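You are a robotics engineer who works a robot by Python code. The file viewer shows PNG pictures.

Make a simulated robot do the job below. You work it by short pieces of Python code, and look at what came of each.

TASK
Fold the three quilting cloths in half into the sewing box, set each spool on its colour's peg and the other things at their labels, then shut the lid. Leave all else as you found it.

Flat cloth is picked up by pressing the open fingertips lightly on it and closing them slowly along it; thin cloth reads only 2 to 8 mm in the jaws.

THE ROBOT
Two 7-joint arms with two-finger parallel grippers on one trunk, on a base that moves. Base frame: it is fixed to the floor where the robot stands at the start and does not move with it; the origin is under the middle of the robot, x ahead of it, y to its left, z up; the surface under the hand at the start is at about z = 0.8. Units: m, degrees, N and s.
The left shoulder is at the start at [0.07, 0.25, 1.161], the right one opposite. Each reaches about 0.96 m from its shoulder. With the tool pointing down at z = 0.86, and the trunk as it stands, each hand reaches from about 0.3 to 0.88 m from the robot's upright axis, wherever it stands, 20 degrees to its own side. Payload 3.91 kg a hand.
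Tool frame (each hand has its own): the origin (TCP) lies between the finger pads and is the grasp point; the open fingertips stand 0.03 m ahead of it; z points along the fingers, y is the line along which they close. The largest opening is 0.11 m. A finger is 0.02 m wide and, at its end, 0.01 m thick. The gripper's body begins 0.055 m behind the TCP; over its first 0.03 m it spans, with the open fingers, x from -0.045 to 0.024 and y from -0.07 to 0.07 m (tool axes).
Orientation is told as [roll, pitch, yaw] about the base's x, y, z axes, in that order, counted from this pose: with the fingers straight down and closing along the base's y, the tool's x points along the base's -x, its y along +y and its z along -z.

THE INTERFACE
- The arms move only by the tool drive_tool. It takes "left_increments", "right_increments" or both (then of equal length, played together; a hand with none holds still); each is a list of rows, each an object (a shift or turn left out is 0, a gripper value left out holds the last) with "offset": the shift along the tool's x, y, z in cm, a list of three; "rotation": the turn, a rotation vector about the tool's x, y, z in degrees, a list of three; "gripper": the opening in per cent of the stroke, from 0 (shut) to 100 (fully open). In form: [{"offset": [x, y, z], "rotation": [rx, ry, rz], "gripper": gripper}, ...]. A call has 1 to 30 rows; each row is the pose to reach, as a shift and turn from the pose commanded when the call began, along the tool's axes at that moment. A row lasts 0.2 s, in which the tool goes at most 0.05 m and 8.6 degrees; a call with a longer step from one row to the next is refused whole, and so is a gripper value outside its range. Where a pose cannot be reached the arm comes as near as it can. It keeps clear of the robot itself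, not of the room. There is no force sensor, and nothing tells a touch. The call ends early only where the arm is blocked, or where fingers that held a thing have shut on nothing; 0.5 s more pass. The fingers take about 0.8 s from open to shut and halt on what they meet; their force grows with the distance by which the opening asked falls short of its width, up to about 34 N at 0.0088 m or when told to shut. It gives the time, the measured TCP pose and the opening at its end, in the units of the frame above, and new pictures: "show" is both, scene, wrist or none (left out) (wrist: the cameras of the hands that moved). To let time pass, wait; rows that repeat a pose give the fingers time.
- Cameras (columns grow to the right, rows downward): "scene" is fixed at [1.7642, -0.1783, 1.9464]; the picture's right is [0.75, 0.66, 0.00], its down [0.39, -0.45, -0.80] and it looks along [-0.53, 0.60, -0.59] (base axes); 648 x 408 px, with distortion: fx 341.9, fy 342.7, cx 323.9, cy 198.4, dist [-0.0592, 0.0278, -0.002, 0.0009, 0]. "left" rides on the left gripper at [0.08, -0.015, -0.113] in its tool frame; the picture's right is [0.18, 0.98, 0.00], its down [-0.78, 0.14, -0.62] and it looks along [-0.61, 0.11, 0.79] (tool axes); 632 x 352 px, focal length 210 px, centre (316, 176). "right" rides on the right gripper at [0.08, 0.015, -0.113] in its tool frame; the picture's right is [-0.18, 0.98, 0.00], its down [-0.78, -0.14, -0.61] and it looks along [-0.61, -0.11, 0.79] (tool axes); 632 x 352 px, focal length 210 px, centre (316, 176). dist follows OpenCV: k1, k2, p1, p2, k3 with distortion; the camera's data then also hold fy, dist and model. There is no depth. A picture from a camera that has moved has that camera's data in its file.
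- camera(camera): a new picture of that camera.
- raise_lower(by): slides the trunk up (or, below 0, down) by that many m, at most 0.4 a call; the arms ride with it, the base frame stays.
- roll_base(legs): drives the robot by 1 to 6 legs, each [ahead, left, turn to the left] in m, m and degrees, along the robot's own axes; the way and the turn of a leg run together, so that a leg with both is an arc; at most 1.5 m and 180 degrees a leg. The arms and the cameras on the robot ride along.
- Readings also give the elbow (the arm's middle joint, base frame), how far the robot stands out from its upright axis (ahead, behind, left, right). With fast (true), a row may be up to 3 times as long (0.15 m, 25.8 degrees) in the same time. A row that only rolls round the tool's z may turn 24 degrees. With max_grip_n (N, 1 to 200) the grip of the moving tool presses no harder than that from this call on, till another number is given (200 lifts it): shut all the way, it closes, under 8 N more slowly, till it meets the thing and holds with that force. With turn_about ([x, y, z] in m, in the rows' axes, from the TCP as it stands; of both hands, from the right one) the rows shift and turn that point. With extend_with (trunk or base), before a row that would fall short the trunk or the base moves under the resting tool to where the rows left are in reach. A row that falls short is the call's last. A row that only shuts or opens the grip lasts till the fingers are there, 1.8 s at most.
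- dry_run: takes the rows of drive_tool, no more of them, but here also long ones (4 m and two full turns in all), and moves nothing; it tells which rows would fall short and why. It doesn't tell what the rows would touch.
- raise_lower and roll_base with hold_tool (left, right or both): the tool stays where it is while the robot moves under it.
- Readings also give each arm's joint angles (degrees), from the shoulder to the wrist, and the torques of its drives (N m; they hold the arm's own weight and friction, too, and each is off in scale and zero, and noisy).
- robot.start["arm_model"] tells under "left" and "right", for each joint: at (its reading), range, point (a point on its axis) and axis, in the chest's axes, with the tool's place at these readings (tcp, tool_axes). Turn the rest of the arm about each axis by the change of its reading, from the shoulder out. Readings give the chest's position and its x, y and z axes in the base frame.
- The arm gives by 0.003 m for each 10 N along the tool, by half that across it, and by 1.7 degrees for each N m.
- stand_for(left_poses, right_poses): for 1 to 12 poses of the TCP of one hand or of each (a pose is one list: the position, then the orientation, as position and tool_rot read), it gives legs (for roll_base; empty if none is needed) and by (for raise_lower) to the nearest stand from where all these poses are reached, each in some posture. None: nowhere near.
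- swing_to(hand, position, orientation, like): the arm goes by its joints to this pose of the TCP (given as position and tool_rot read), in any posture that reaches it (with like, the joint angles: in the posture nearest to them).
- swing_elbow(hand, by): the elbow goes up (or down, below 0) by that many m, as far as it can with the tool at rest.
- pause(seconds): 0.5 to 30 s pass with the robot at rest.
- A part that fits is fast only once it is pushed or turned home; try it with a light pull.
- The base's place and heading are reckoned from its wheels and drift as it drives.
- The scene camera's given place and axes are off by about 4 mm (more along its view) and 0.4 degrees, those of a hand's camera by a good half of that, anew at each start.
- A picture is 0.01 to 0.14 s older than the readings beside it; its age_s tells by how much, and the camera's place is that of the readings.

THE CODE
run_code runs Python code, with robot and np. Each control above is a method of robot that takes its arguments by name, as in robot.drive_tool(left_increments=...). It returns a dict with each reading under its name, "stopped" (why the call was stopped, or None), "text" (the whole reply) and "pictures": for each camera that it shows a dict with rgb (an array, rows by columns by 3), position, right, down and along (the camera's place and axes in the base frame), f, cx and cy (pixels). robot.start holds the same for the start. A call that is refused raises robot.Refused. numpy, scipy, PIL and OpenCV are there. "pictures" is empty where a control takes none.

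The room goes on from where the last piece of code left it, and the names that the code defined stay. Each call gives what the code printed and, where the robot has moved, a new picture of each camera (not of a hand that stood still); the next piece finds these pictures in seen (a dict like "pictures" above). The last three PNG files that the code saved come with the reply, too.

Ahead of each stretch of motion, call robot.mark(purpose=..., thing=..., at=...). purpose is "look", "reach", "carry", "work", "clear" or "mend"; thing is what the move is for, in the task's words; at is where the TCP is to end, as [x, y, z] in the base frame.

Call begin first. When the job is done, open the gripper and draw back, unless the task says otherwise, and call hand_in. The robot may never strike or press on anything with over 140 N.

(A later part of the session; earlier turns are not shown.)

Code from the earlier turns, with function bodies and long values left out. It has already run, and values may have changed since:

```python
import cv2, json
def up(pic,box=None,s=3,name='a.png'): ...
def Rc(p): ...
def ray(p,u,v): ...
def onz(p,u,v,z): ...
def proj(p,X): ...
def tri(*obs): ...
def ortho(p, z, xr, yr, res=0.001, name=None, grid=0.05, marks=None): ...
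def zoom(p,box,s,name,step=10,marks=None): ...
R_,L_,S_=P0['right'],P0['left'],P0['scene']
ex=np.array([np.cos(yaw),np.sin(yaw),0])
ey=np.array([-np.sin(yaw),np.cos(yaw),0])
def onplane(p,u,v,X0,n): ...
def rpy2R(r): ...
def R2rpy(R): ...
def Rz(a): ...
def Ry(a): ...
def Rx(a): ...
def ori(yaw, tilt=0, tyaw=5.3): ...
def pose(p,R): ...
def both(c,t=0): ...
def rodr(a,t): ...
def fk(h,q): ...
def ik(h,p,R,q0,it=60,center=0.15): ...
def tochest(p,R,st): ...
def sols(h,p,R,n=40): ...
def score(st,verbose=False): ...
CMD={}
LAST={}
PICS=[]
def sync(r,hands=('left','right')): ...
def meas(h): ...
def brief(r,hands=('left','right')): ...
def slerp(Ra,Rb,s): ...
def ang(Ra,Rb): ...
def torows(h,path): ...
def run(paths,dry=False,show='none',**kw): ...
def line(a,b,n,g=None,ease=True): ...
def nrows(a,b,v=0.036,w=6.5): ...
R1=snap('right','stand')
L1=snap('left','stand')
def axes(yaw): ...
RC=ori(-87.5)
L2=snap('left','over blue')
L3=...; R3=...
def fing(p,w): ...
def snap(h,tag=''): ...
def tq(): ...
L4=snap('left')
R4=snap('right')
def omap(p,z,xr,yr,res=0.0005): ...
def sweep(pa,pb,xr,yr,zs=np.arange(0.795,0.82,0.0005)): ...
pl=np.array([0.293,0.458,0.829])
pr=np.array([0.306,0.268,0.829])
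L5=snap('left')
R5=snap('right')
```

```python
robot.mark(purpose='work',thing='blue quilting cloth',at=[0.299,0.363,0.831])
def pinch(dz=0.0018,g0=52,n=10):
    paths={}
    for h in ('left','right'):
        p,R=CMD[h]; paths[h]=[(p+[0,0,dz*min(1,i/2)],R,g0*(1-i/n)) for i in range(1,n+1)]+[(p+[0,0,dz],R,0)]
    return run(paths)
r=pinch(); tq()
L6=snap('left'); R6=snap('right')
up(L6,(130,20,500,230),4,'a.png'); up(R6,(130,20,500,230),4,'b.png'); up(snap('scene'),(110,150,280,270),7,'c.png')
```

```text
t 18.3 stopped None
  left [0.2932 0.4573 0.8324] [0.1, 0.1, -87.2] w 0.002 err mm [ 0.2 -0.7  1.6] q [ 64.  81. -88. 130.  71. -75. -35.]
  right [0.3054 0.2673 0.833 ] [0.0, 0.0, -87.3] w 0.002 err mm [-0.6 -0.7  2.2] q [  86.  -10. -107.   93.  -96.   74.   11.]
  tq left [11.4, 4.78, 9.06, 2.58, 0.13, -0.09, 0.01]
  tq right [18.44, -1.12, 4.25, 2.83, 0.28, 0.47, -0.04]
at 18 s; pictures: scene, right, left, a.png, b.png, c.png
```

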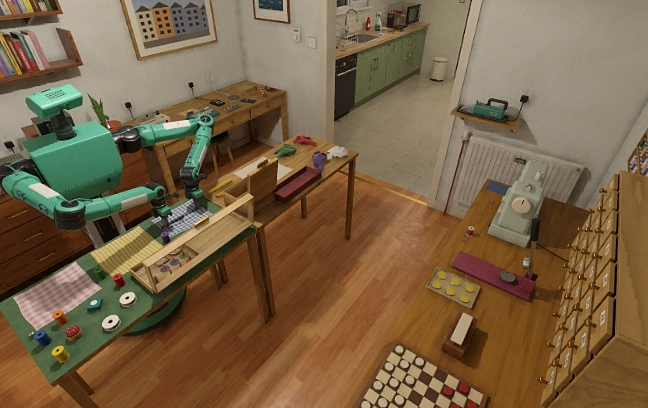

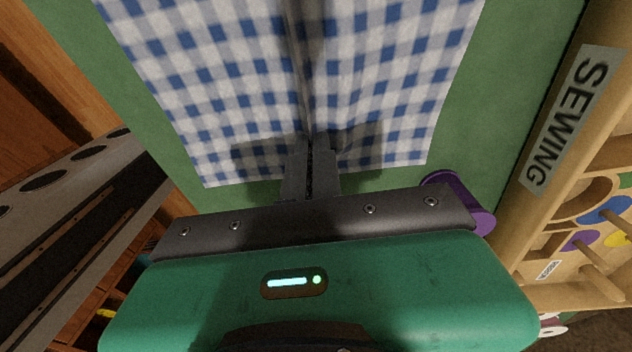

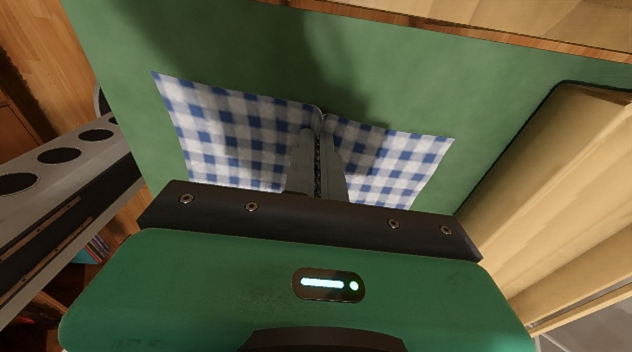

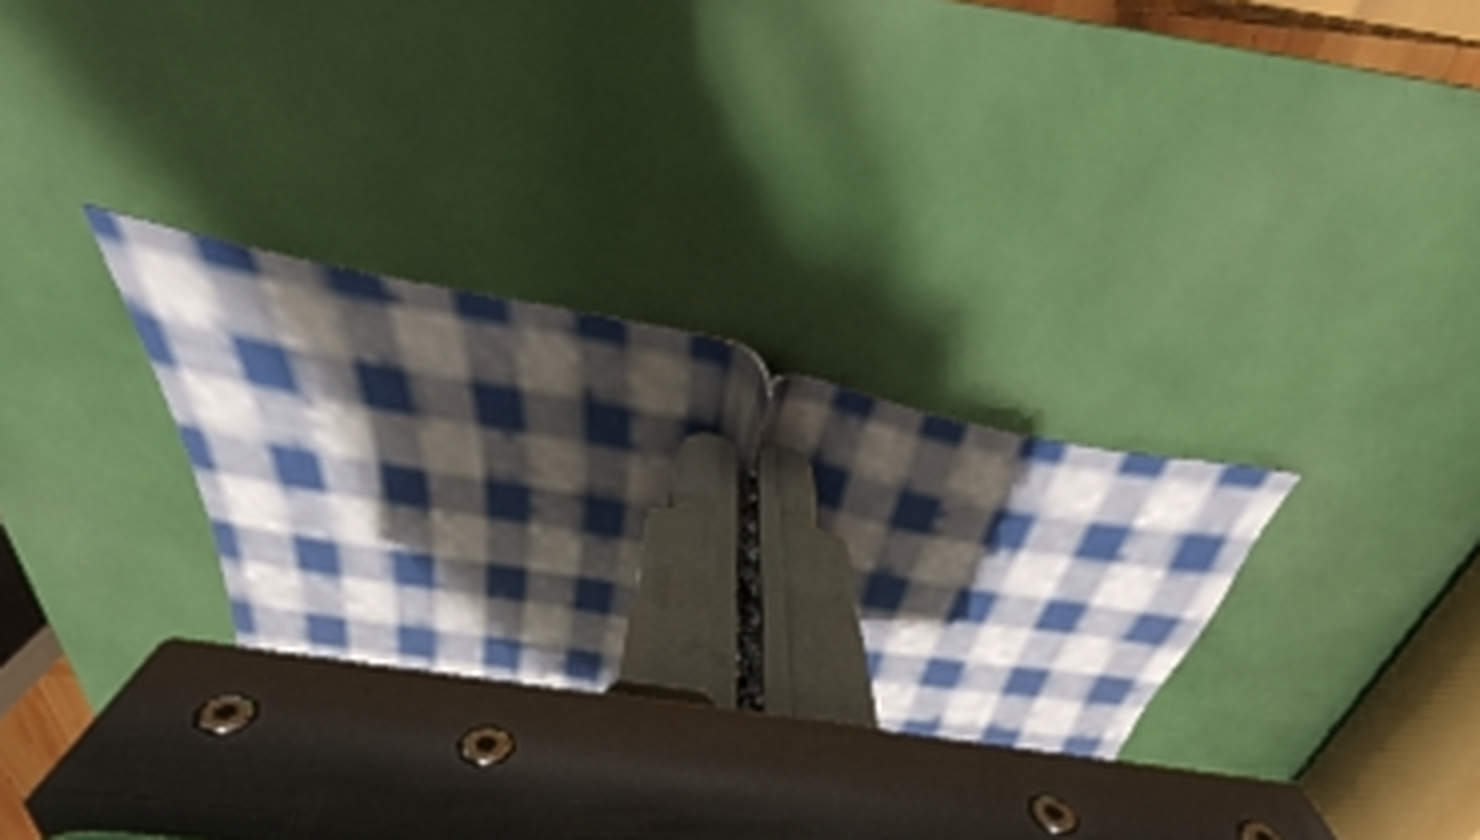

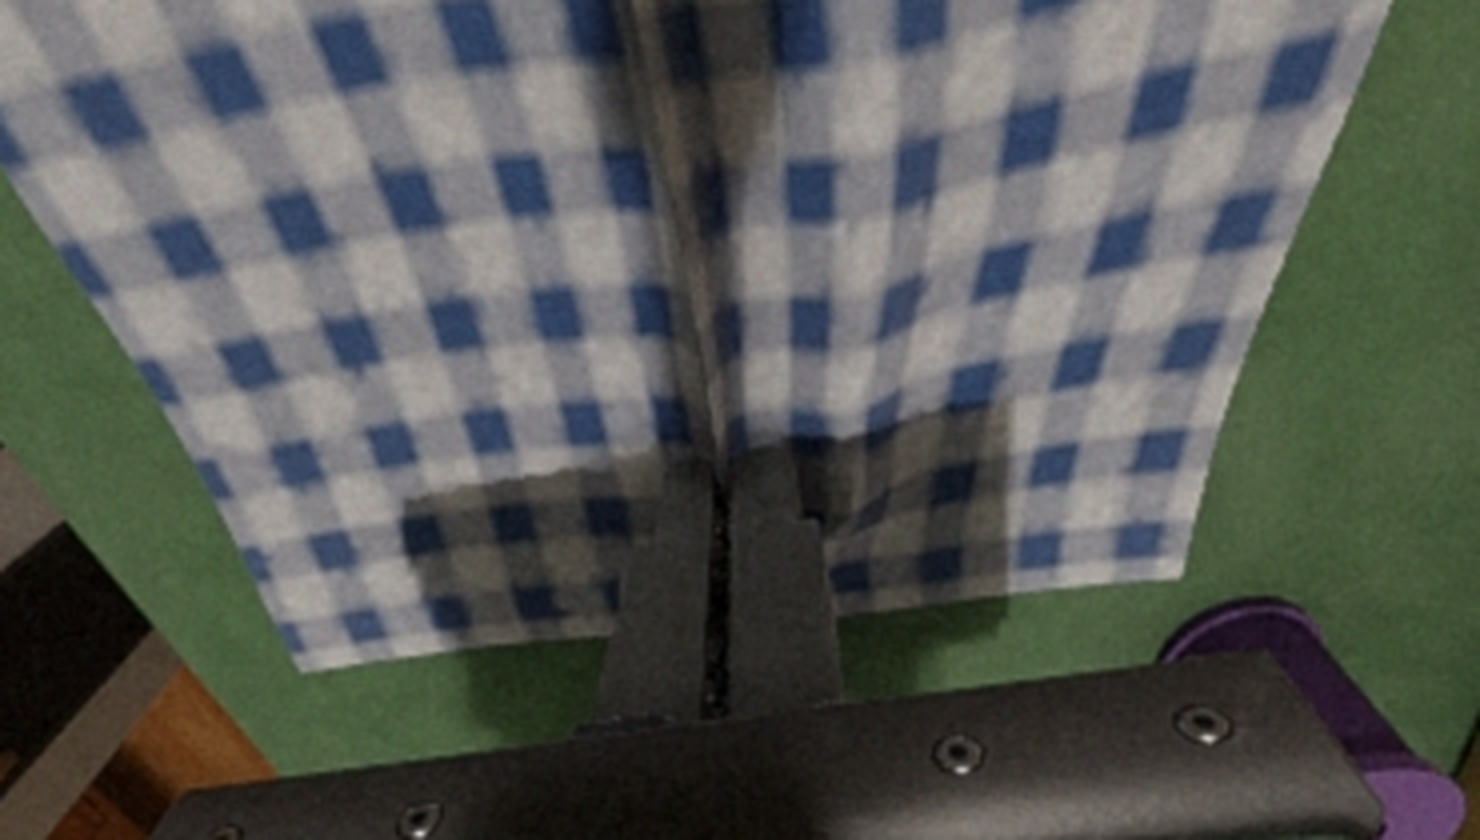

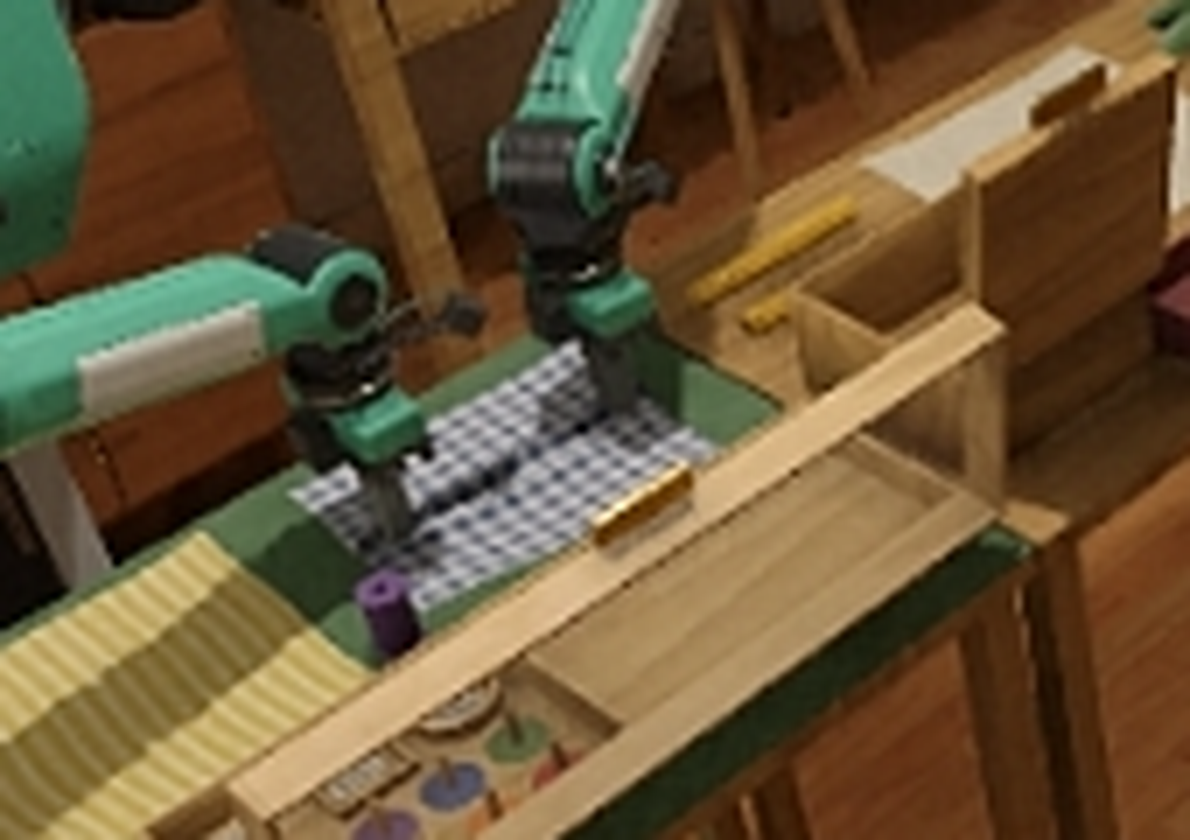

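```python
def shift(d,n,g=None,hands=('left','right')):
    return {h:line(CMD[h],(CMD[h][0]+np.array(d),CMD[h][1]),n,g=g) for h in hands}
r=run(shift([0,0,0.17],11))
L7=snap('left'); R7=snap('right')
up(L7,(130,0,500,230),4,'a.png'); up(R7,(130,0,500,230),4,'b.png'); up(snap('scene'),(110,130,280,270),7,'c.png')
```

```text
t 20.9 stopped None
  left [0.2931 0.4577 1.001 ] [-0.1, -0.1, -87.3] w 0.002 err mm [ 0.1 -0.3  0.2] q [ 78.  84. -71. 135.  94. -95. -37.]
  right [0.3053 0.2675 1.0022] [-0.2, 0.1, -87.3] w 0.002 err mm [-0.7 -0.5  1.4] q [ 98.  -7. -92.  97. -82.  86.  11.]
at 22 s; pictures: scene, right, left, a.png, b.png, c.png
```

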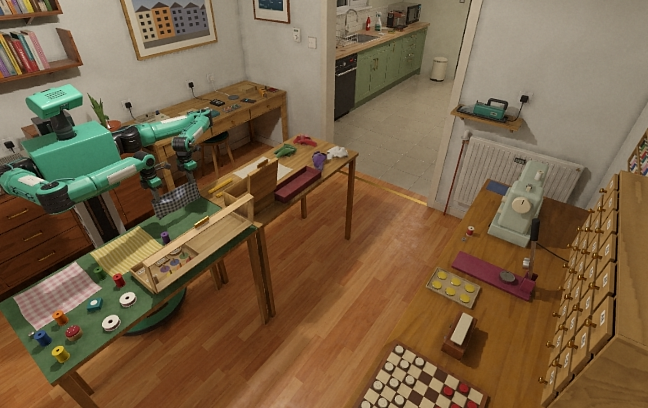

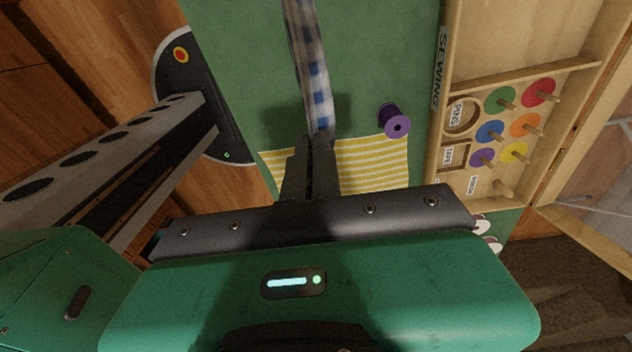

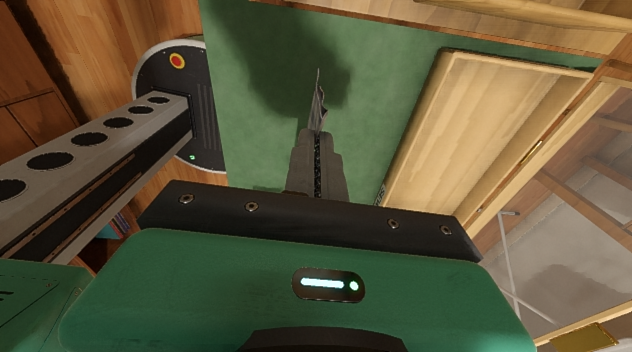

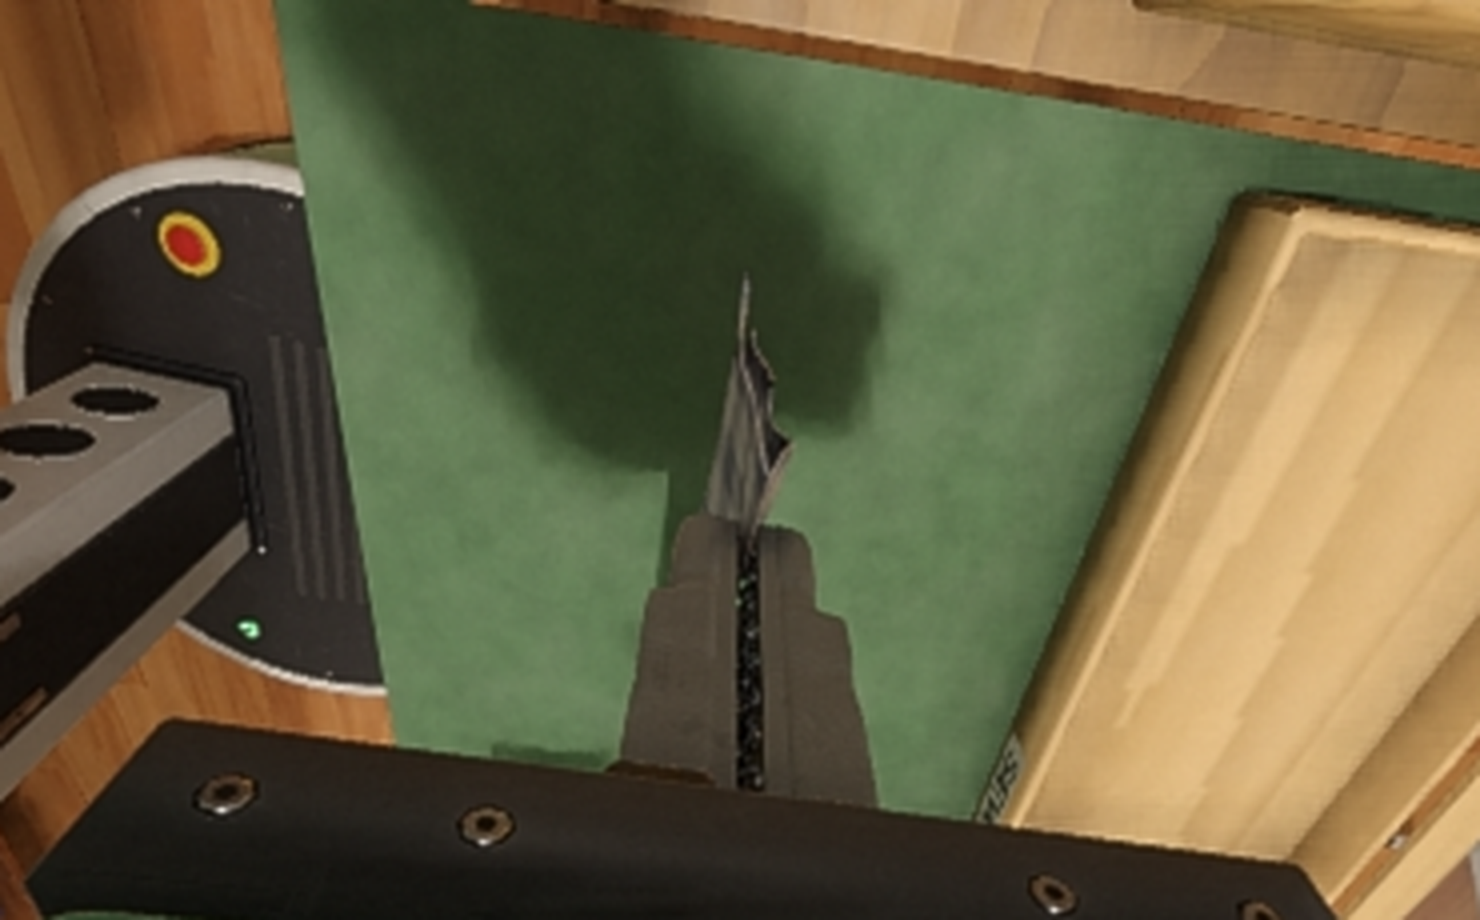

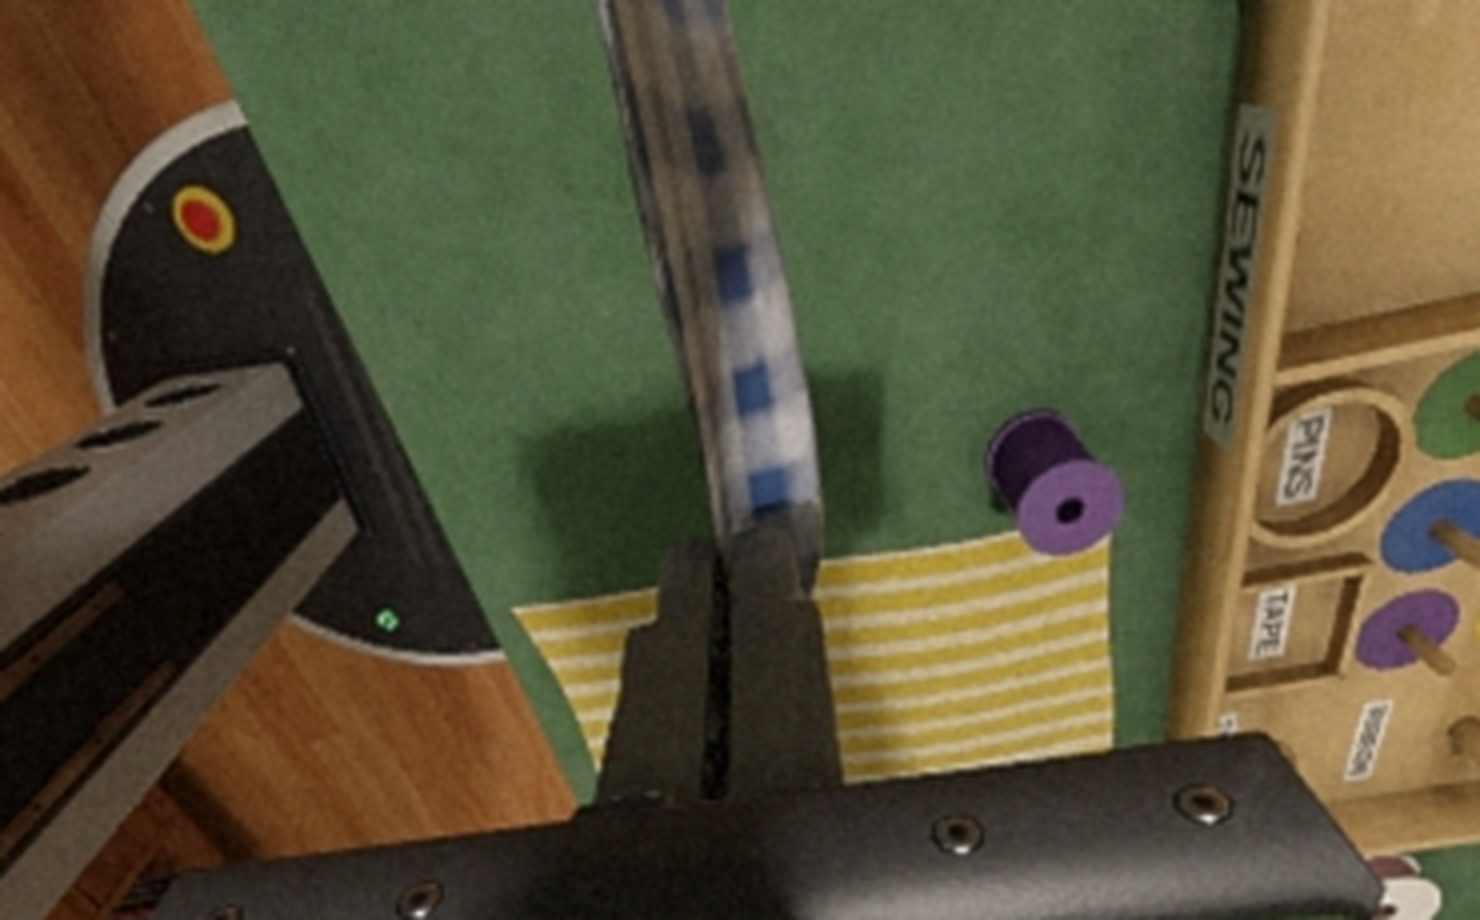

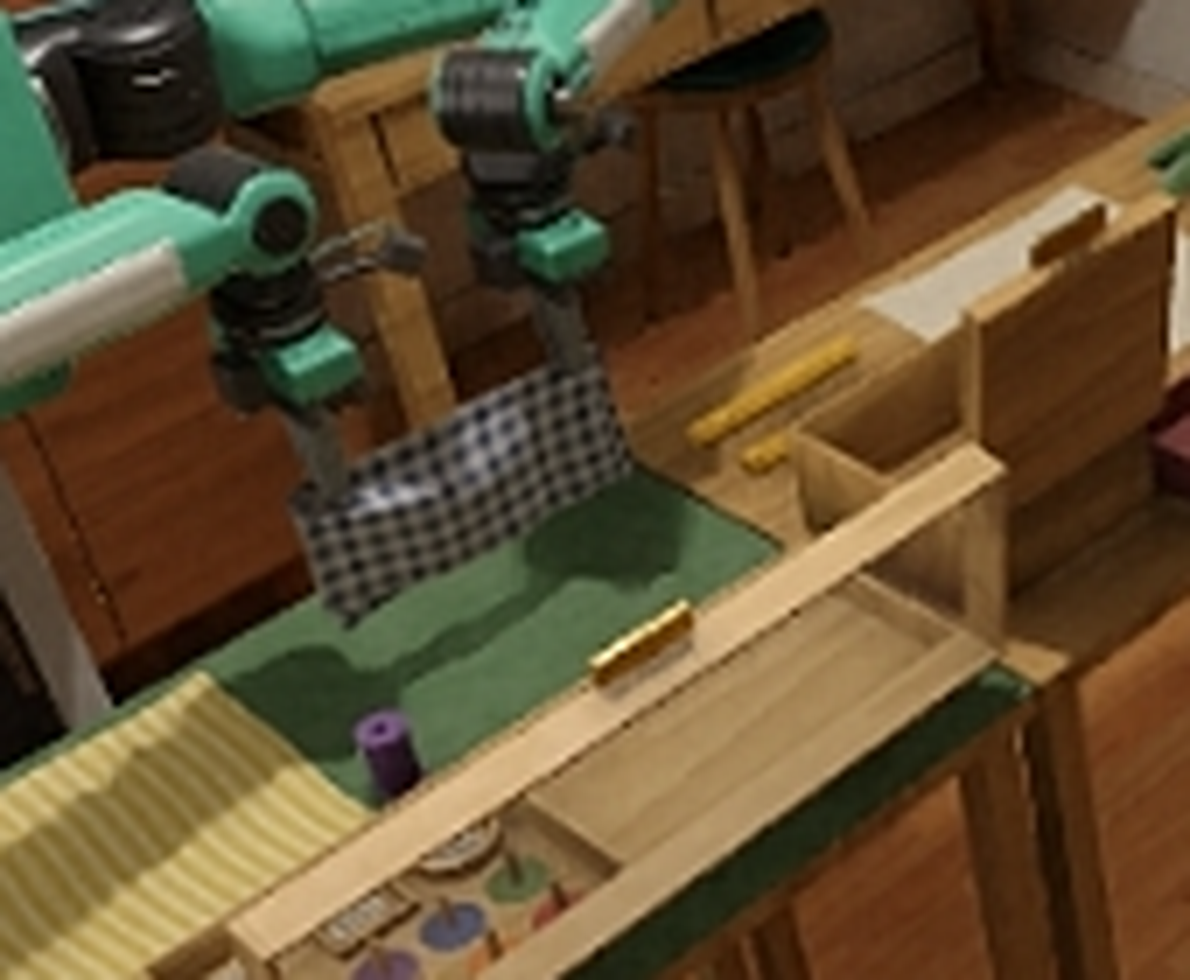

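```python
zs=np.arange(0.795,0.85,0.0005)
print('floor R', sweep(R3,R7,(0.55,0.645),(0.09,0.2),zs), sweep(R1,R7,(0.50,0.53),(0.1,0.15),zs))
print('floor L', sweep(L1,L2,(0.48,0.6),(0.47,0.52),zs), sweep(L3,L7,(0.48,0.6),(0.36,0.52),zs), sweep(L1,L7,(0.47,0.495),(0.33,0.52),zs))
ortho(L7,0.838,(0.40,0.72),(0.2,0.62),0.0004,'a.png',grid=0.02); ortho(R7,0.838,(0.40,0.72),(0.0,0.42),0.0004,'b.png',grid=0.02);ortho(L1,0.838,(0.40,0.72),(0.2,0.62),0.0004,'c.png',grid=0.02)
S7=PICS[-1]
for uv in [(110+348/7,130+628/7),(110+635/7,130+468/7),(110+298/7,130+497/7)]:
    print(onplane(S7,uv[0]-.5,uv[1]-.5,[0.299-0.008,0.363,0.9],axes(3)[0]))
```

```text
floor R (np.float64(0.811), 0.89) (np.float64(0.806), 0.41)
floor L (np.float64(0.8045), 0.82) (np.float64(0.809), 0.92) (np.float64(0.813), 0.56)
[0.297  0.2483 0.866 ]
[0.2842 0.4927 0.8669]
[0.2971 0.2474 0.9825]
at 22 s; pictures: a.png, b.png, c.png
```

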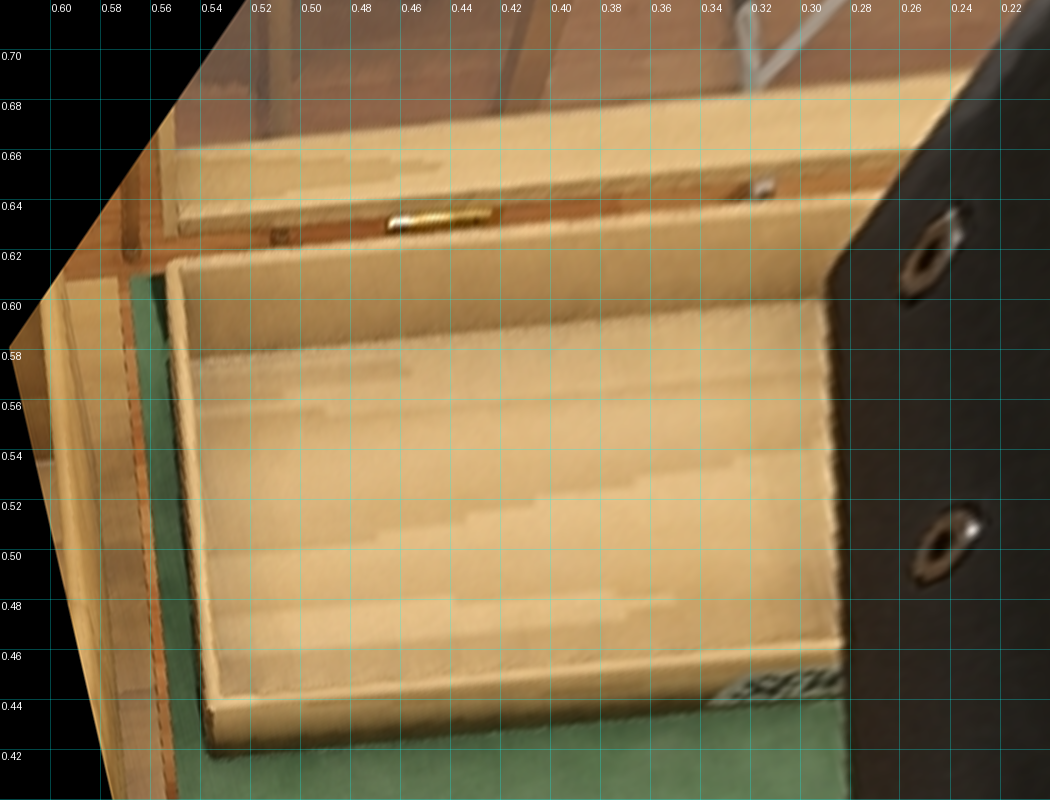

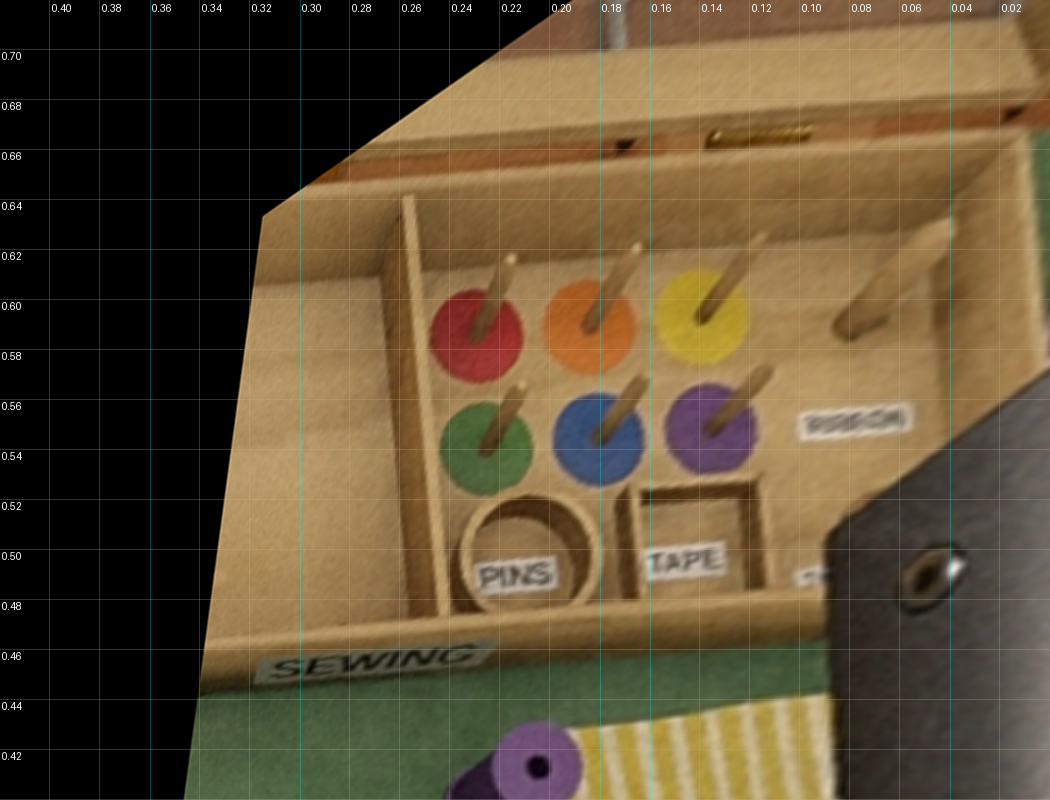

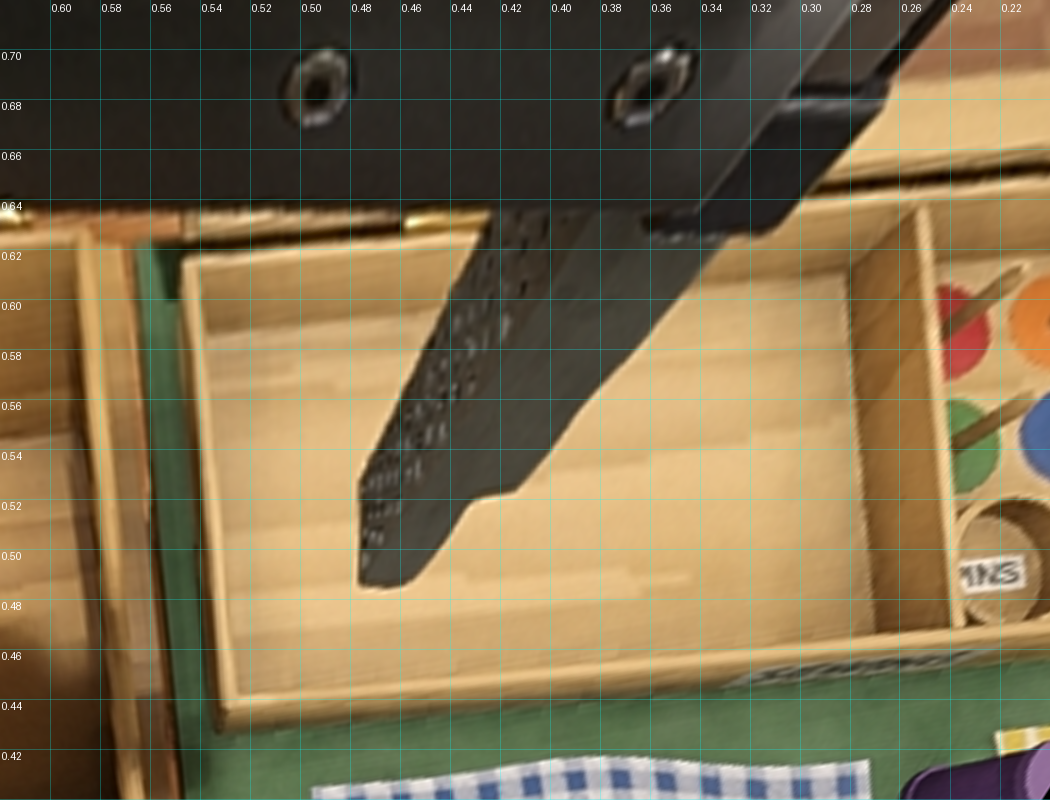

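```python
from scipy.interpolate import CubicSpline, PchipInterpolator
BC=np.array([0.541,0.396,0.0]); FLOOR=0.809
def tip(h): p,R=CMD[h]; return p+0.03*R[:,2]
def smooth(way,n,ease=0.6):
    # way: rows of numbers, the first three a place; even speed along a smooth curve
    W=np.array(way,float); d=np.r_[0,np.cumsum(np.linalg.norm(np.diff(W[:,:3],axis=0),axis=1)+1e-4)]
    f=PchipInterpolator(d,W,axis=0); s=np.arange(1,n+1)/n; s=(1-ease)*s+ease*(3*s*s-2*s**3)
    return f(s*d[-1])
PAIR={}
def setpair(yaw):
    PAIR['d']=Rz(-yaw)@(tip('left')-tip('right'))/2
    return (tip('left')+tip('right'))/2
def pairpaths(rows,g=None):
    # rows: x,y,z of the fingertips' middle, yaw of the fold line, tilt
    out={'left':[],'right':[]}
    for i,(x,y,z,yaw,t) in enumerate(rows):
        R=ori(yaw-90,t,yaw); gg=g[i] if isinstance(g,(list,np.ndarray)) else g
        for h,sg in (('left',1),('right',-1)):
            out[h].append((np.array([x,y,z])+sg*Rz(yaw)@PAIR['d']-0.03*R[:,2],R,gg))
    return out
def bp(s,z,t,dy=0): p=BC+s*ex+dy*ey; return [p[0],p[1],z,5.3,t]
c0=setpair(2.5); print(c0,PAIR)
way=[list(c0)+[2.5,0],bp(-0.07,0.975,20),bp(0.03,0.96,28),bp(0.058,0.938,30),bp(0.067,0.921,30)]
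paths=pairpaths(smooth(way,17))
r=run(paths,dry=True)
if 'every row' in r['text']:
    robot.mark(purpose='carry',thing='blue quilting cloth',at=[0.49,0.39,0.85])
    r=run(paths)
    L8=snap('left'); R8=snap('right')
    up(L8,(130,0,500,230),4,'a.png'); up(R8,(130,0,500,230),4,'b.png'); up(snap('scene'),(130,130,300,290),6,'c.png')
```

```text
[0.2995 0.363  0.9708] {'d': array([-0.0023,  0.0952,  0.    ])}
every row is in reach
t 25.9 stopped None
  left [0.5817 0.4961 0.9463] [29.8, -0.3, -84.6] w 0.002 err mm [ 0.1  0.7 -0.7] q [ 76.  64. -79. 100.  64. -67. -45.]
  right [0.6029 0.3058 0.948 ] [30.0, -0.1, -84.7] w 0.002 err mm [-1.  -0.4  1. ] q [  94.  -16. -105.   55. -107.   68.  -17.]
at 27 s; pictures: scene, right, left, a.png, b.png, c.png
```

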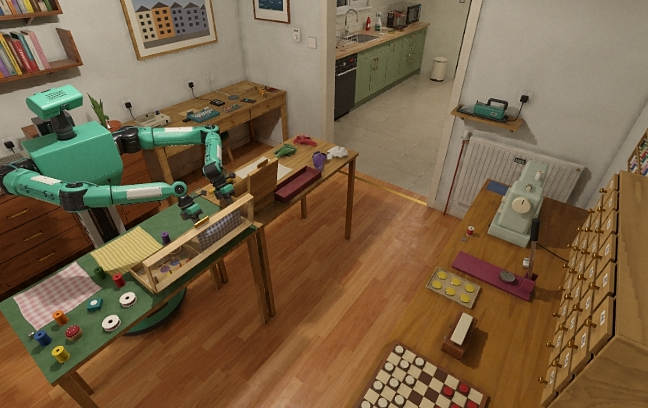

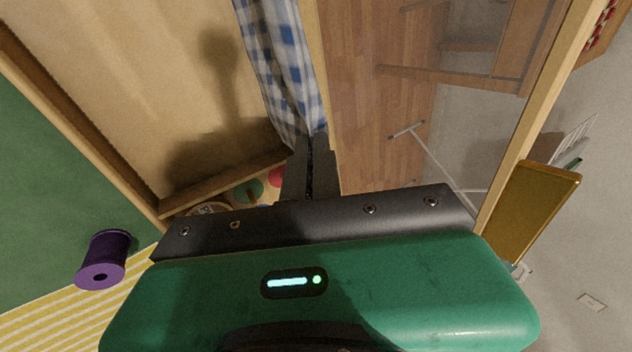

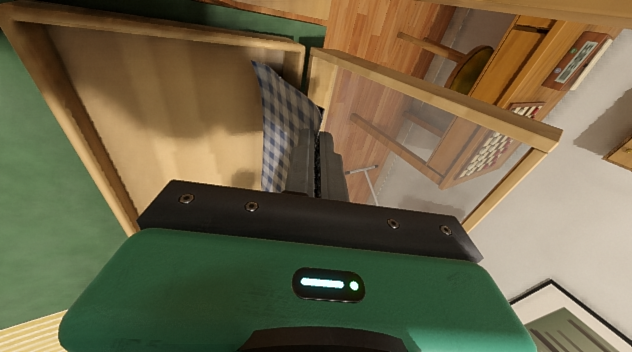

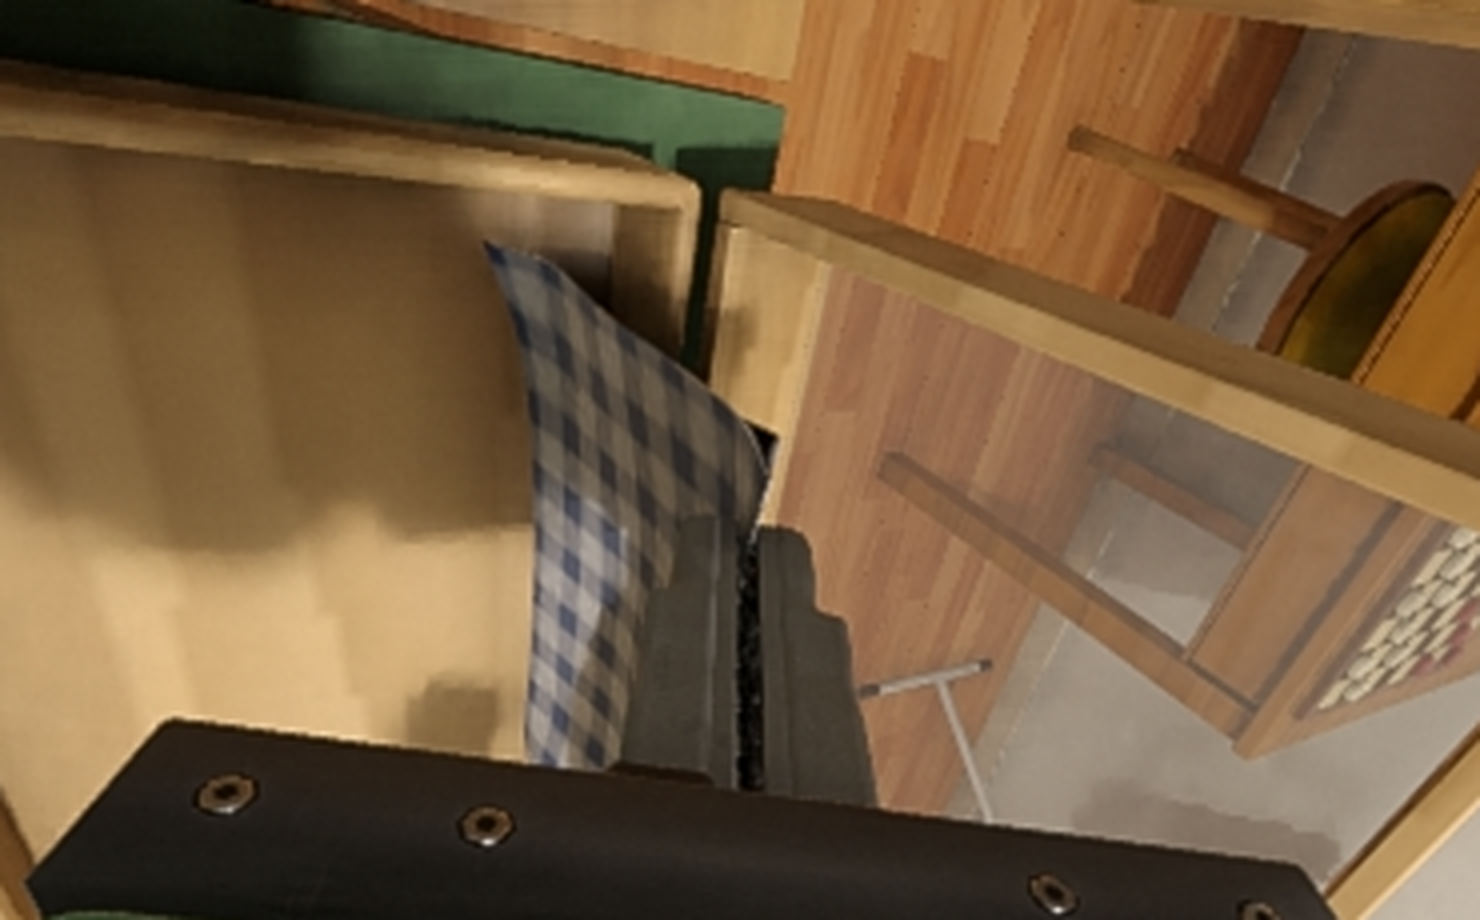

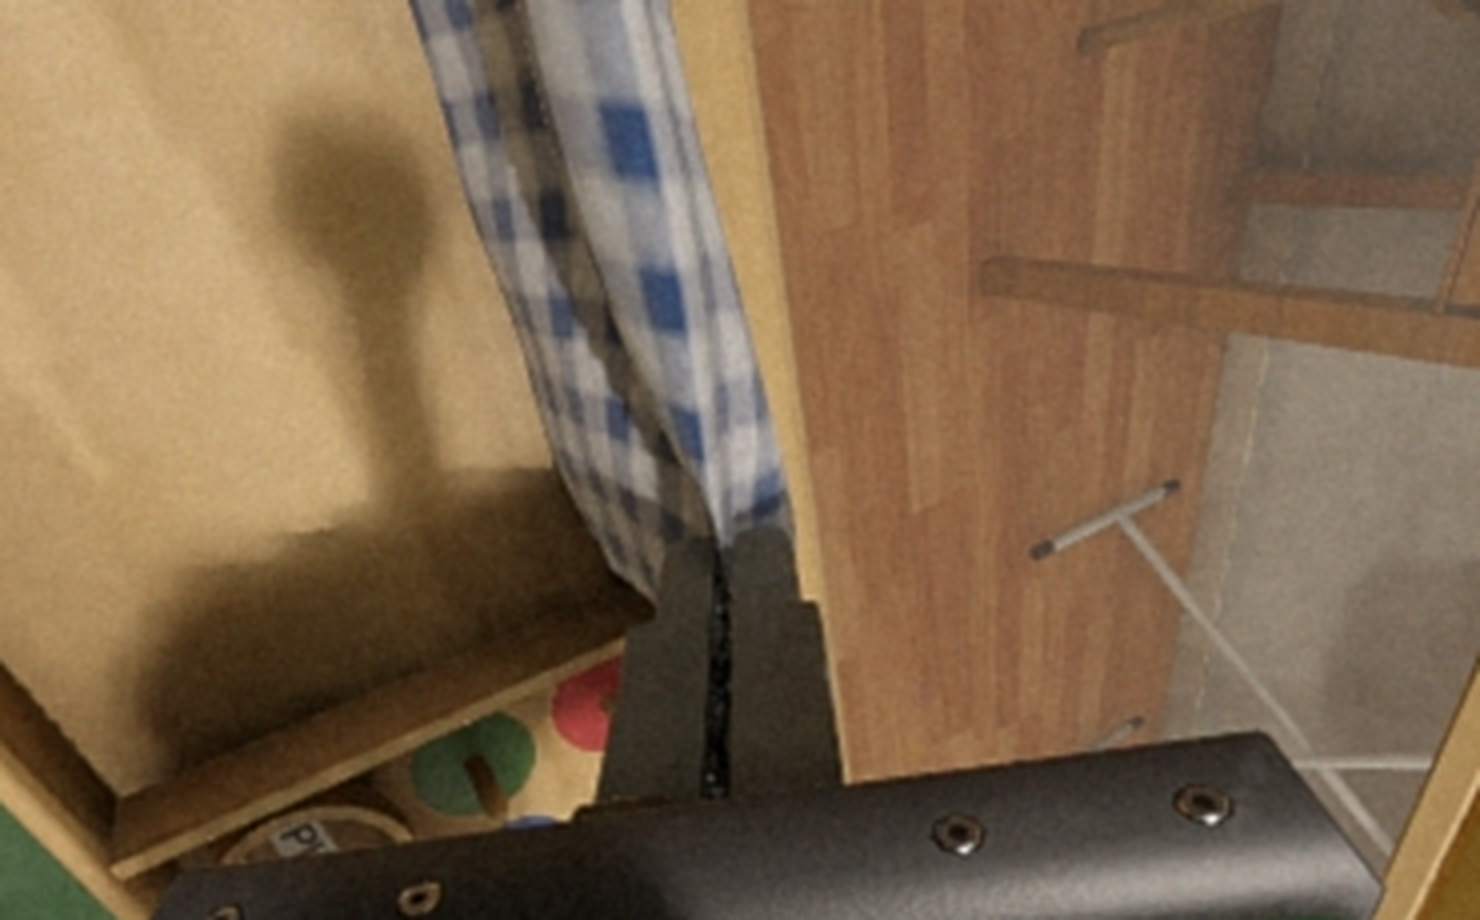

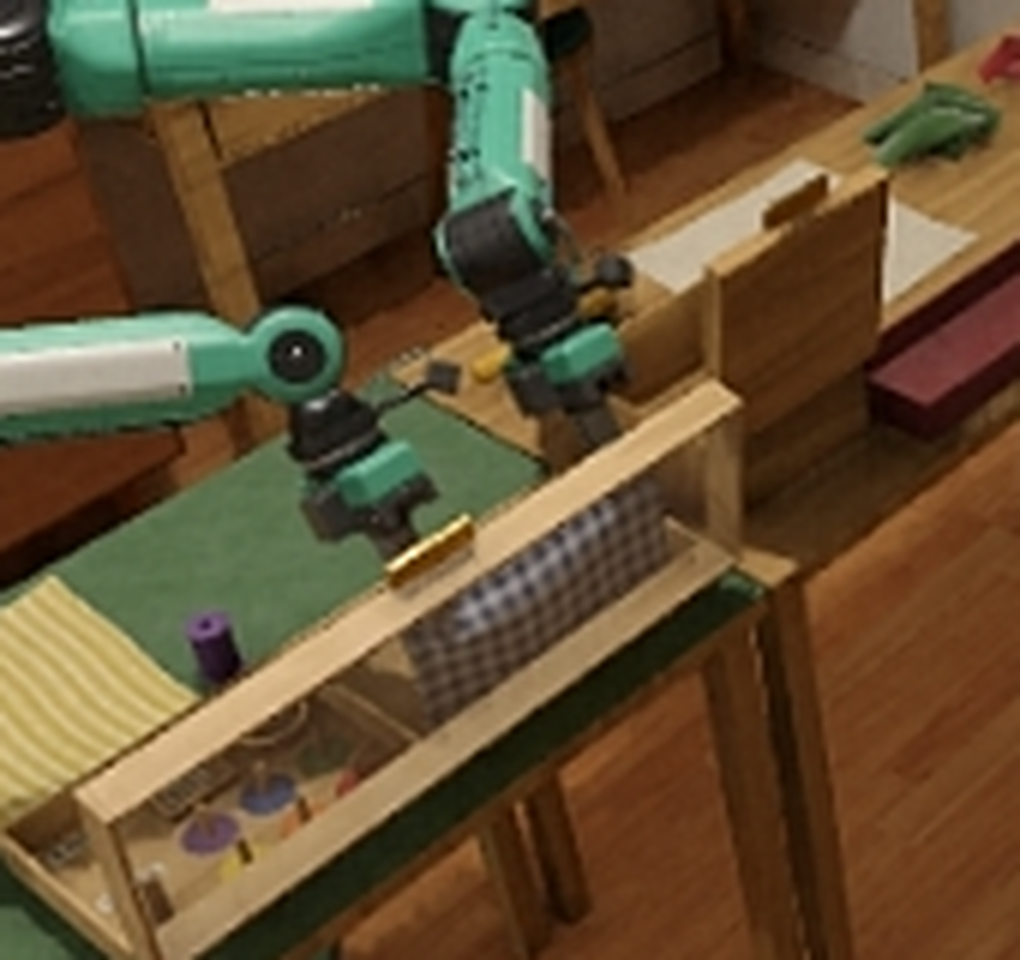

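```python
def loc(X): d=np.array(X)-BC; return np.round([d@ex,d@ey,d[2]],4)
for uv in [(251.2,60),(264,64),(261.5,92),(262,140),(261,188)]: print(uv,loc(onz(L8,*uv,0.809)),loc(onz(L8,*uv,0.82)))
print('wall foot',loc(onz(L8,282.5,60,0.809)))
for uv in [(232,0),(258,80),(282,141),(293,151)]: print(uv,loc(onz(R8,*uv,0.809)),loc(onz(R8,*uv,0.82)))
zoom(L8,(230,30,350,140),9,'a.png')
```

```text
(251.2, 60) [0.0473 0.1275 0.809 ] [0.044  0.1298 0.82  ]
(264, 64) [0.0602 0.1248 0.809 ] [0.0563 0.1273 0.82  ]
(261.5, 92) [0.0583 0.0969 0.809 ] [0.0545 0.1007 0.82  ]
(262, 140) [0.0605 0.037  0.809 ] [0.0566 0.0438 0.82  ]
(261, 188) [ 0.0612 -0.0457  0.809 ] [ 0.0573 -0.0349  0.82  ]
wall foot [0.0798 0.1299 0.809 ]
(232, 0) [0.0687 0.0052 0.809 ] [0.066  0.0043 0.82  ]
(258, 80) [ 0.0684 -0.0618  0.809 ] [ 0.0657 -0.0597  0.82  ]
(282, 141) [ 0.0734 -0.139   0.809 ] [ 0.0705 -0.1335  0.82  ]
(293, 151) [ 0.084  -0.1595  0.809 ] [ 0.0806 -0.153   0.82  ]
at 27 s; pictures: a.png
```

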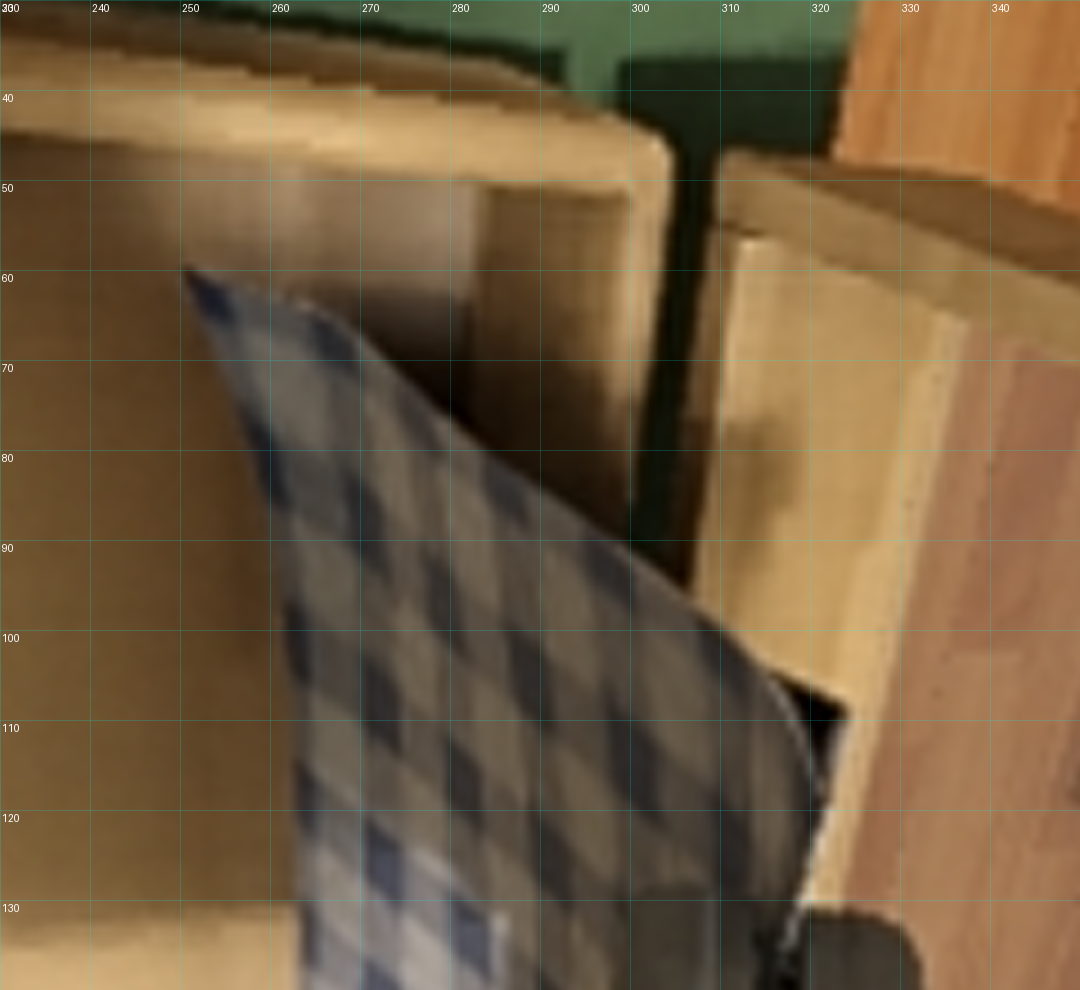

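```python
robot.mark(purpose='work',thing='blue quilting cloth',at=[0.483,0.39,0.853])
way=[bp(0.073,0.931,30),bp(0.064,0.922,30),bp(0.046,0.912,29),bp(0.005,0.872,25),bp(-0.035,0.837,19),bp(-0.050,0.824,16)]
rows=[bp(0.071,0.928,30),way[0],way[0]]+list(smooth(way,17,0.4))
paths=pairpaths(rows)
r=run(paths,dry=True)
if 'every row' in r['text']:
    r=run(paths)
    L9=snap('left'); R9=snap('right')
    up(L9,(150,0,560,230),3.6,'a.png'); up(R9,(150,0,560,230),3.6,'b.png'); up(snap('scene'),(130,130,300,290),6,'c.png')
```

```text
every row is in reach
t 31.3 stopped None
  left [0.4721 0.4853 0.853 ] [15.7, 0.0, -84.6] w 0.002 err mm [0.3 0.1 0.2] q [ 68.  70. -82. 110.  66. -70. -41.]
  right [0.4939 0.2952 0.8542] [16.0, 0.3, -84.8] w 0.002 err mm [-0.2 -0.8  1.4] q [  87.  -13. -106.   69. -103.   71.   -9.]
at 31 s; pictures: scene, right, left, a.png, b.png, c.png
```

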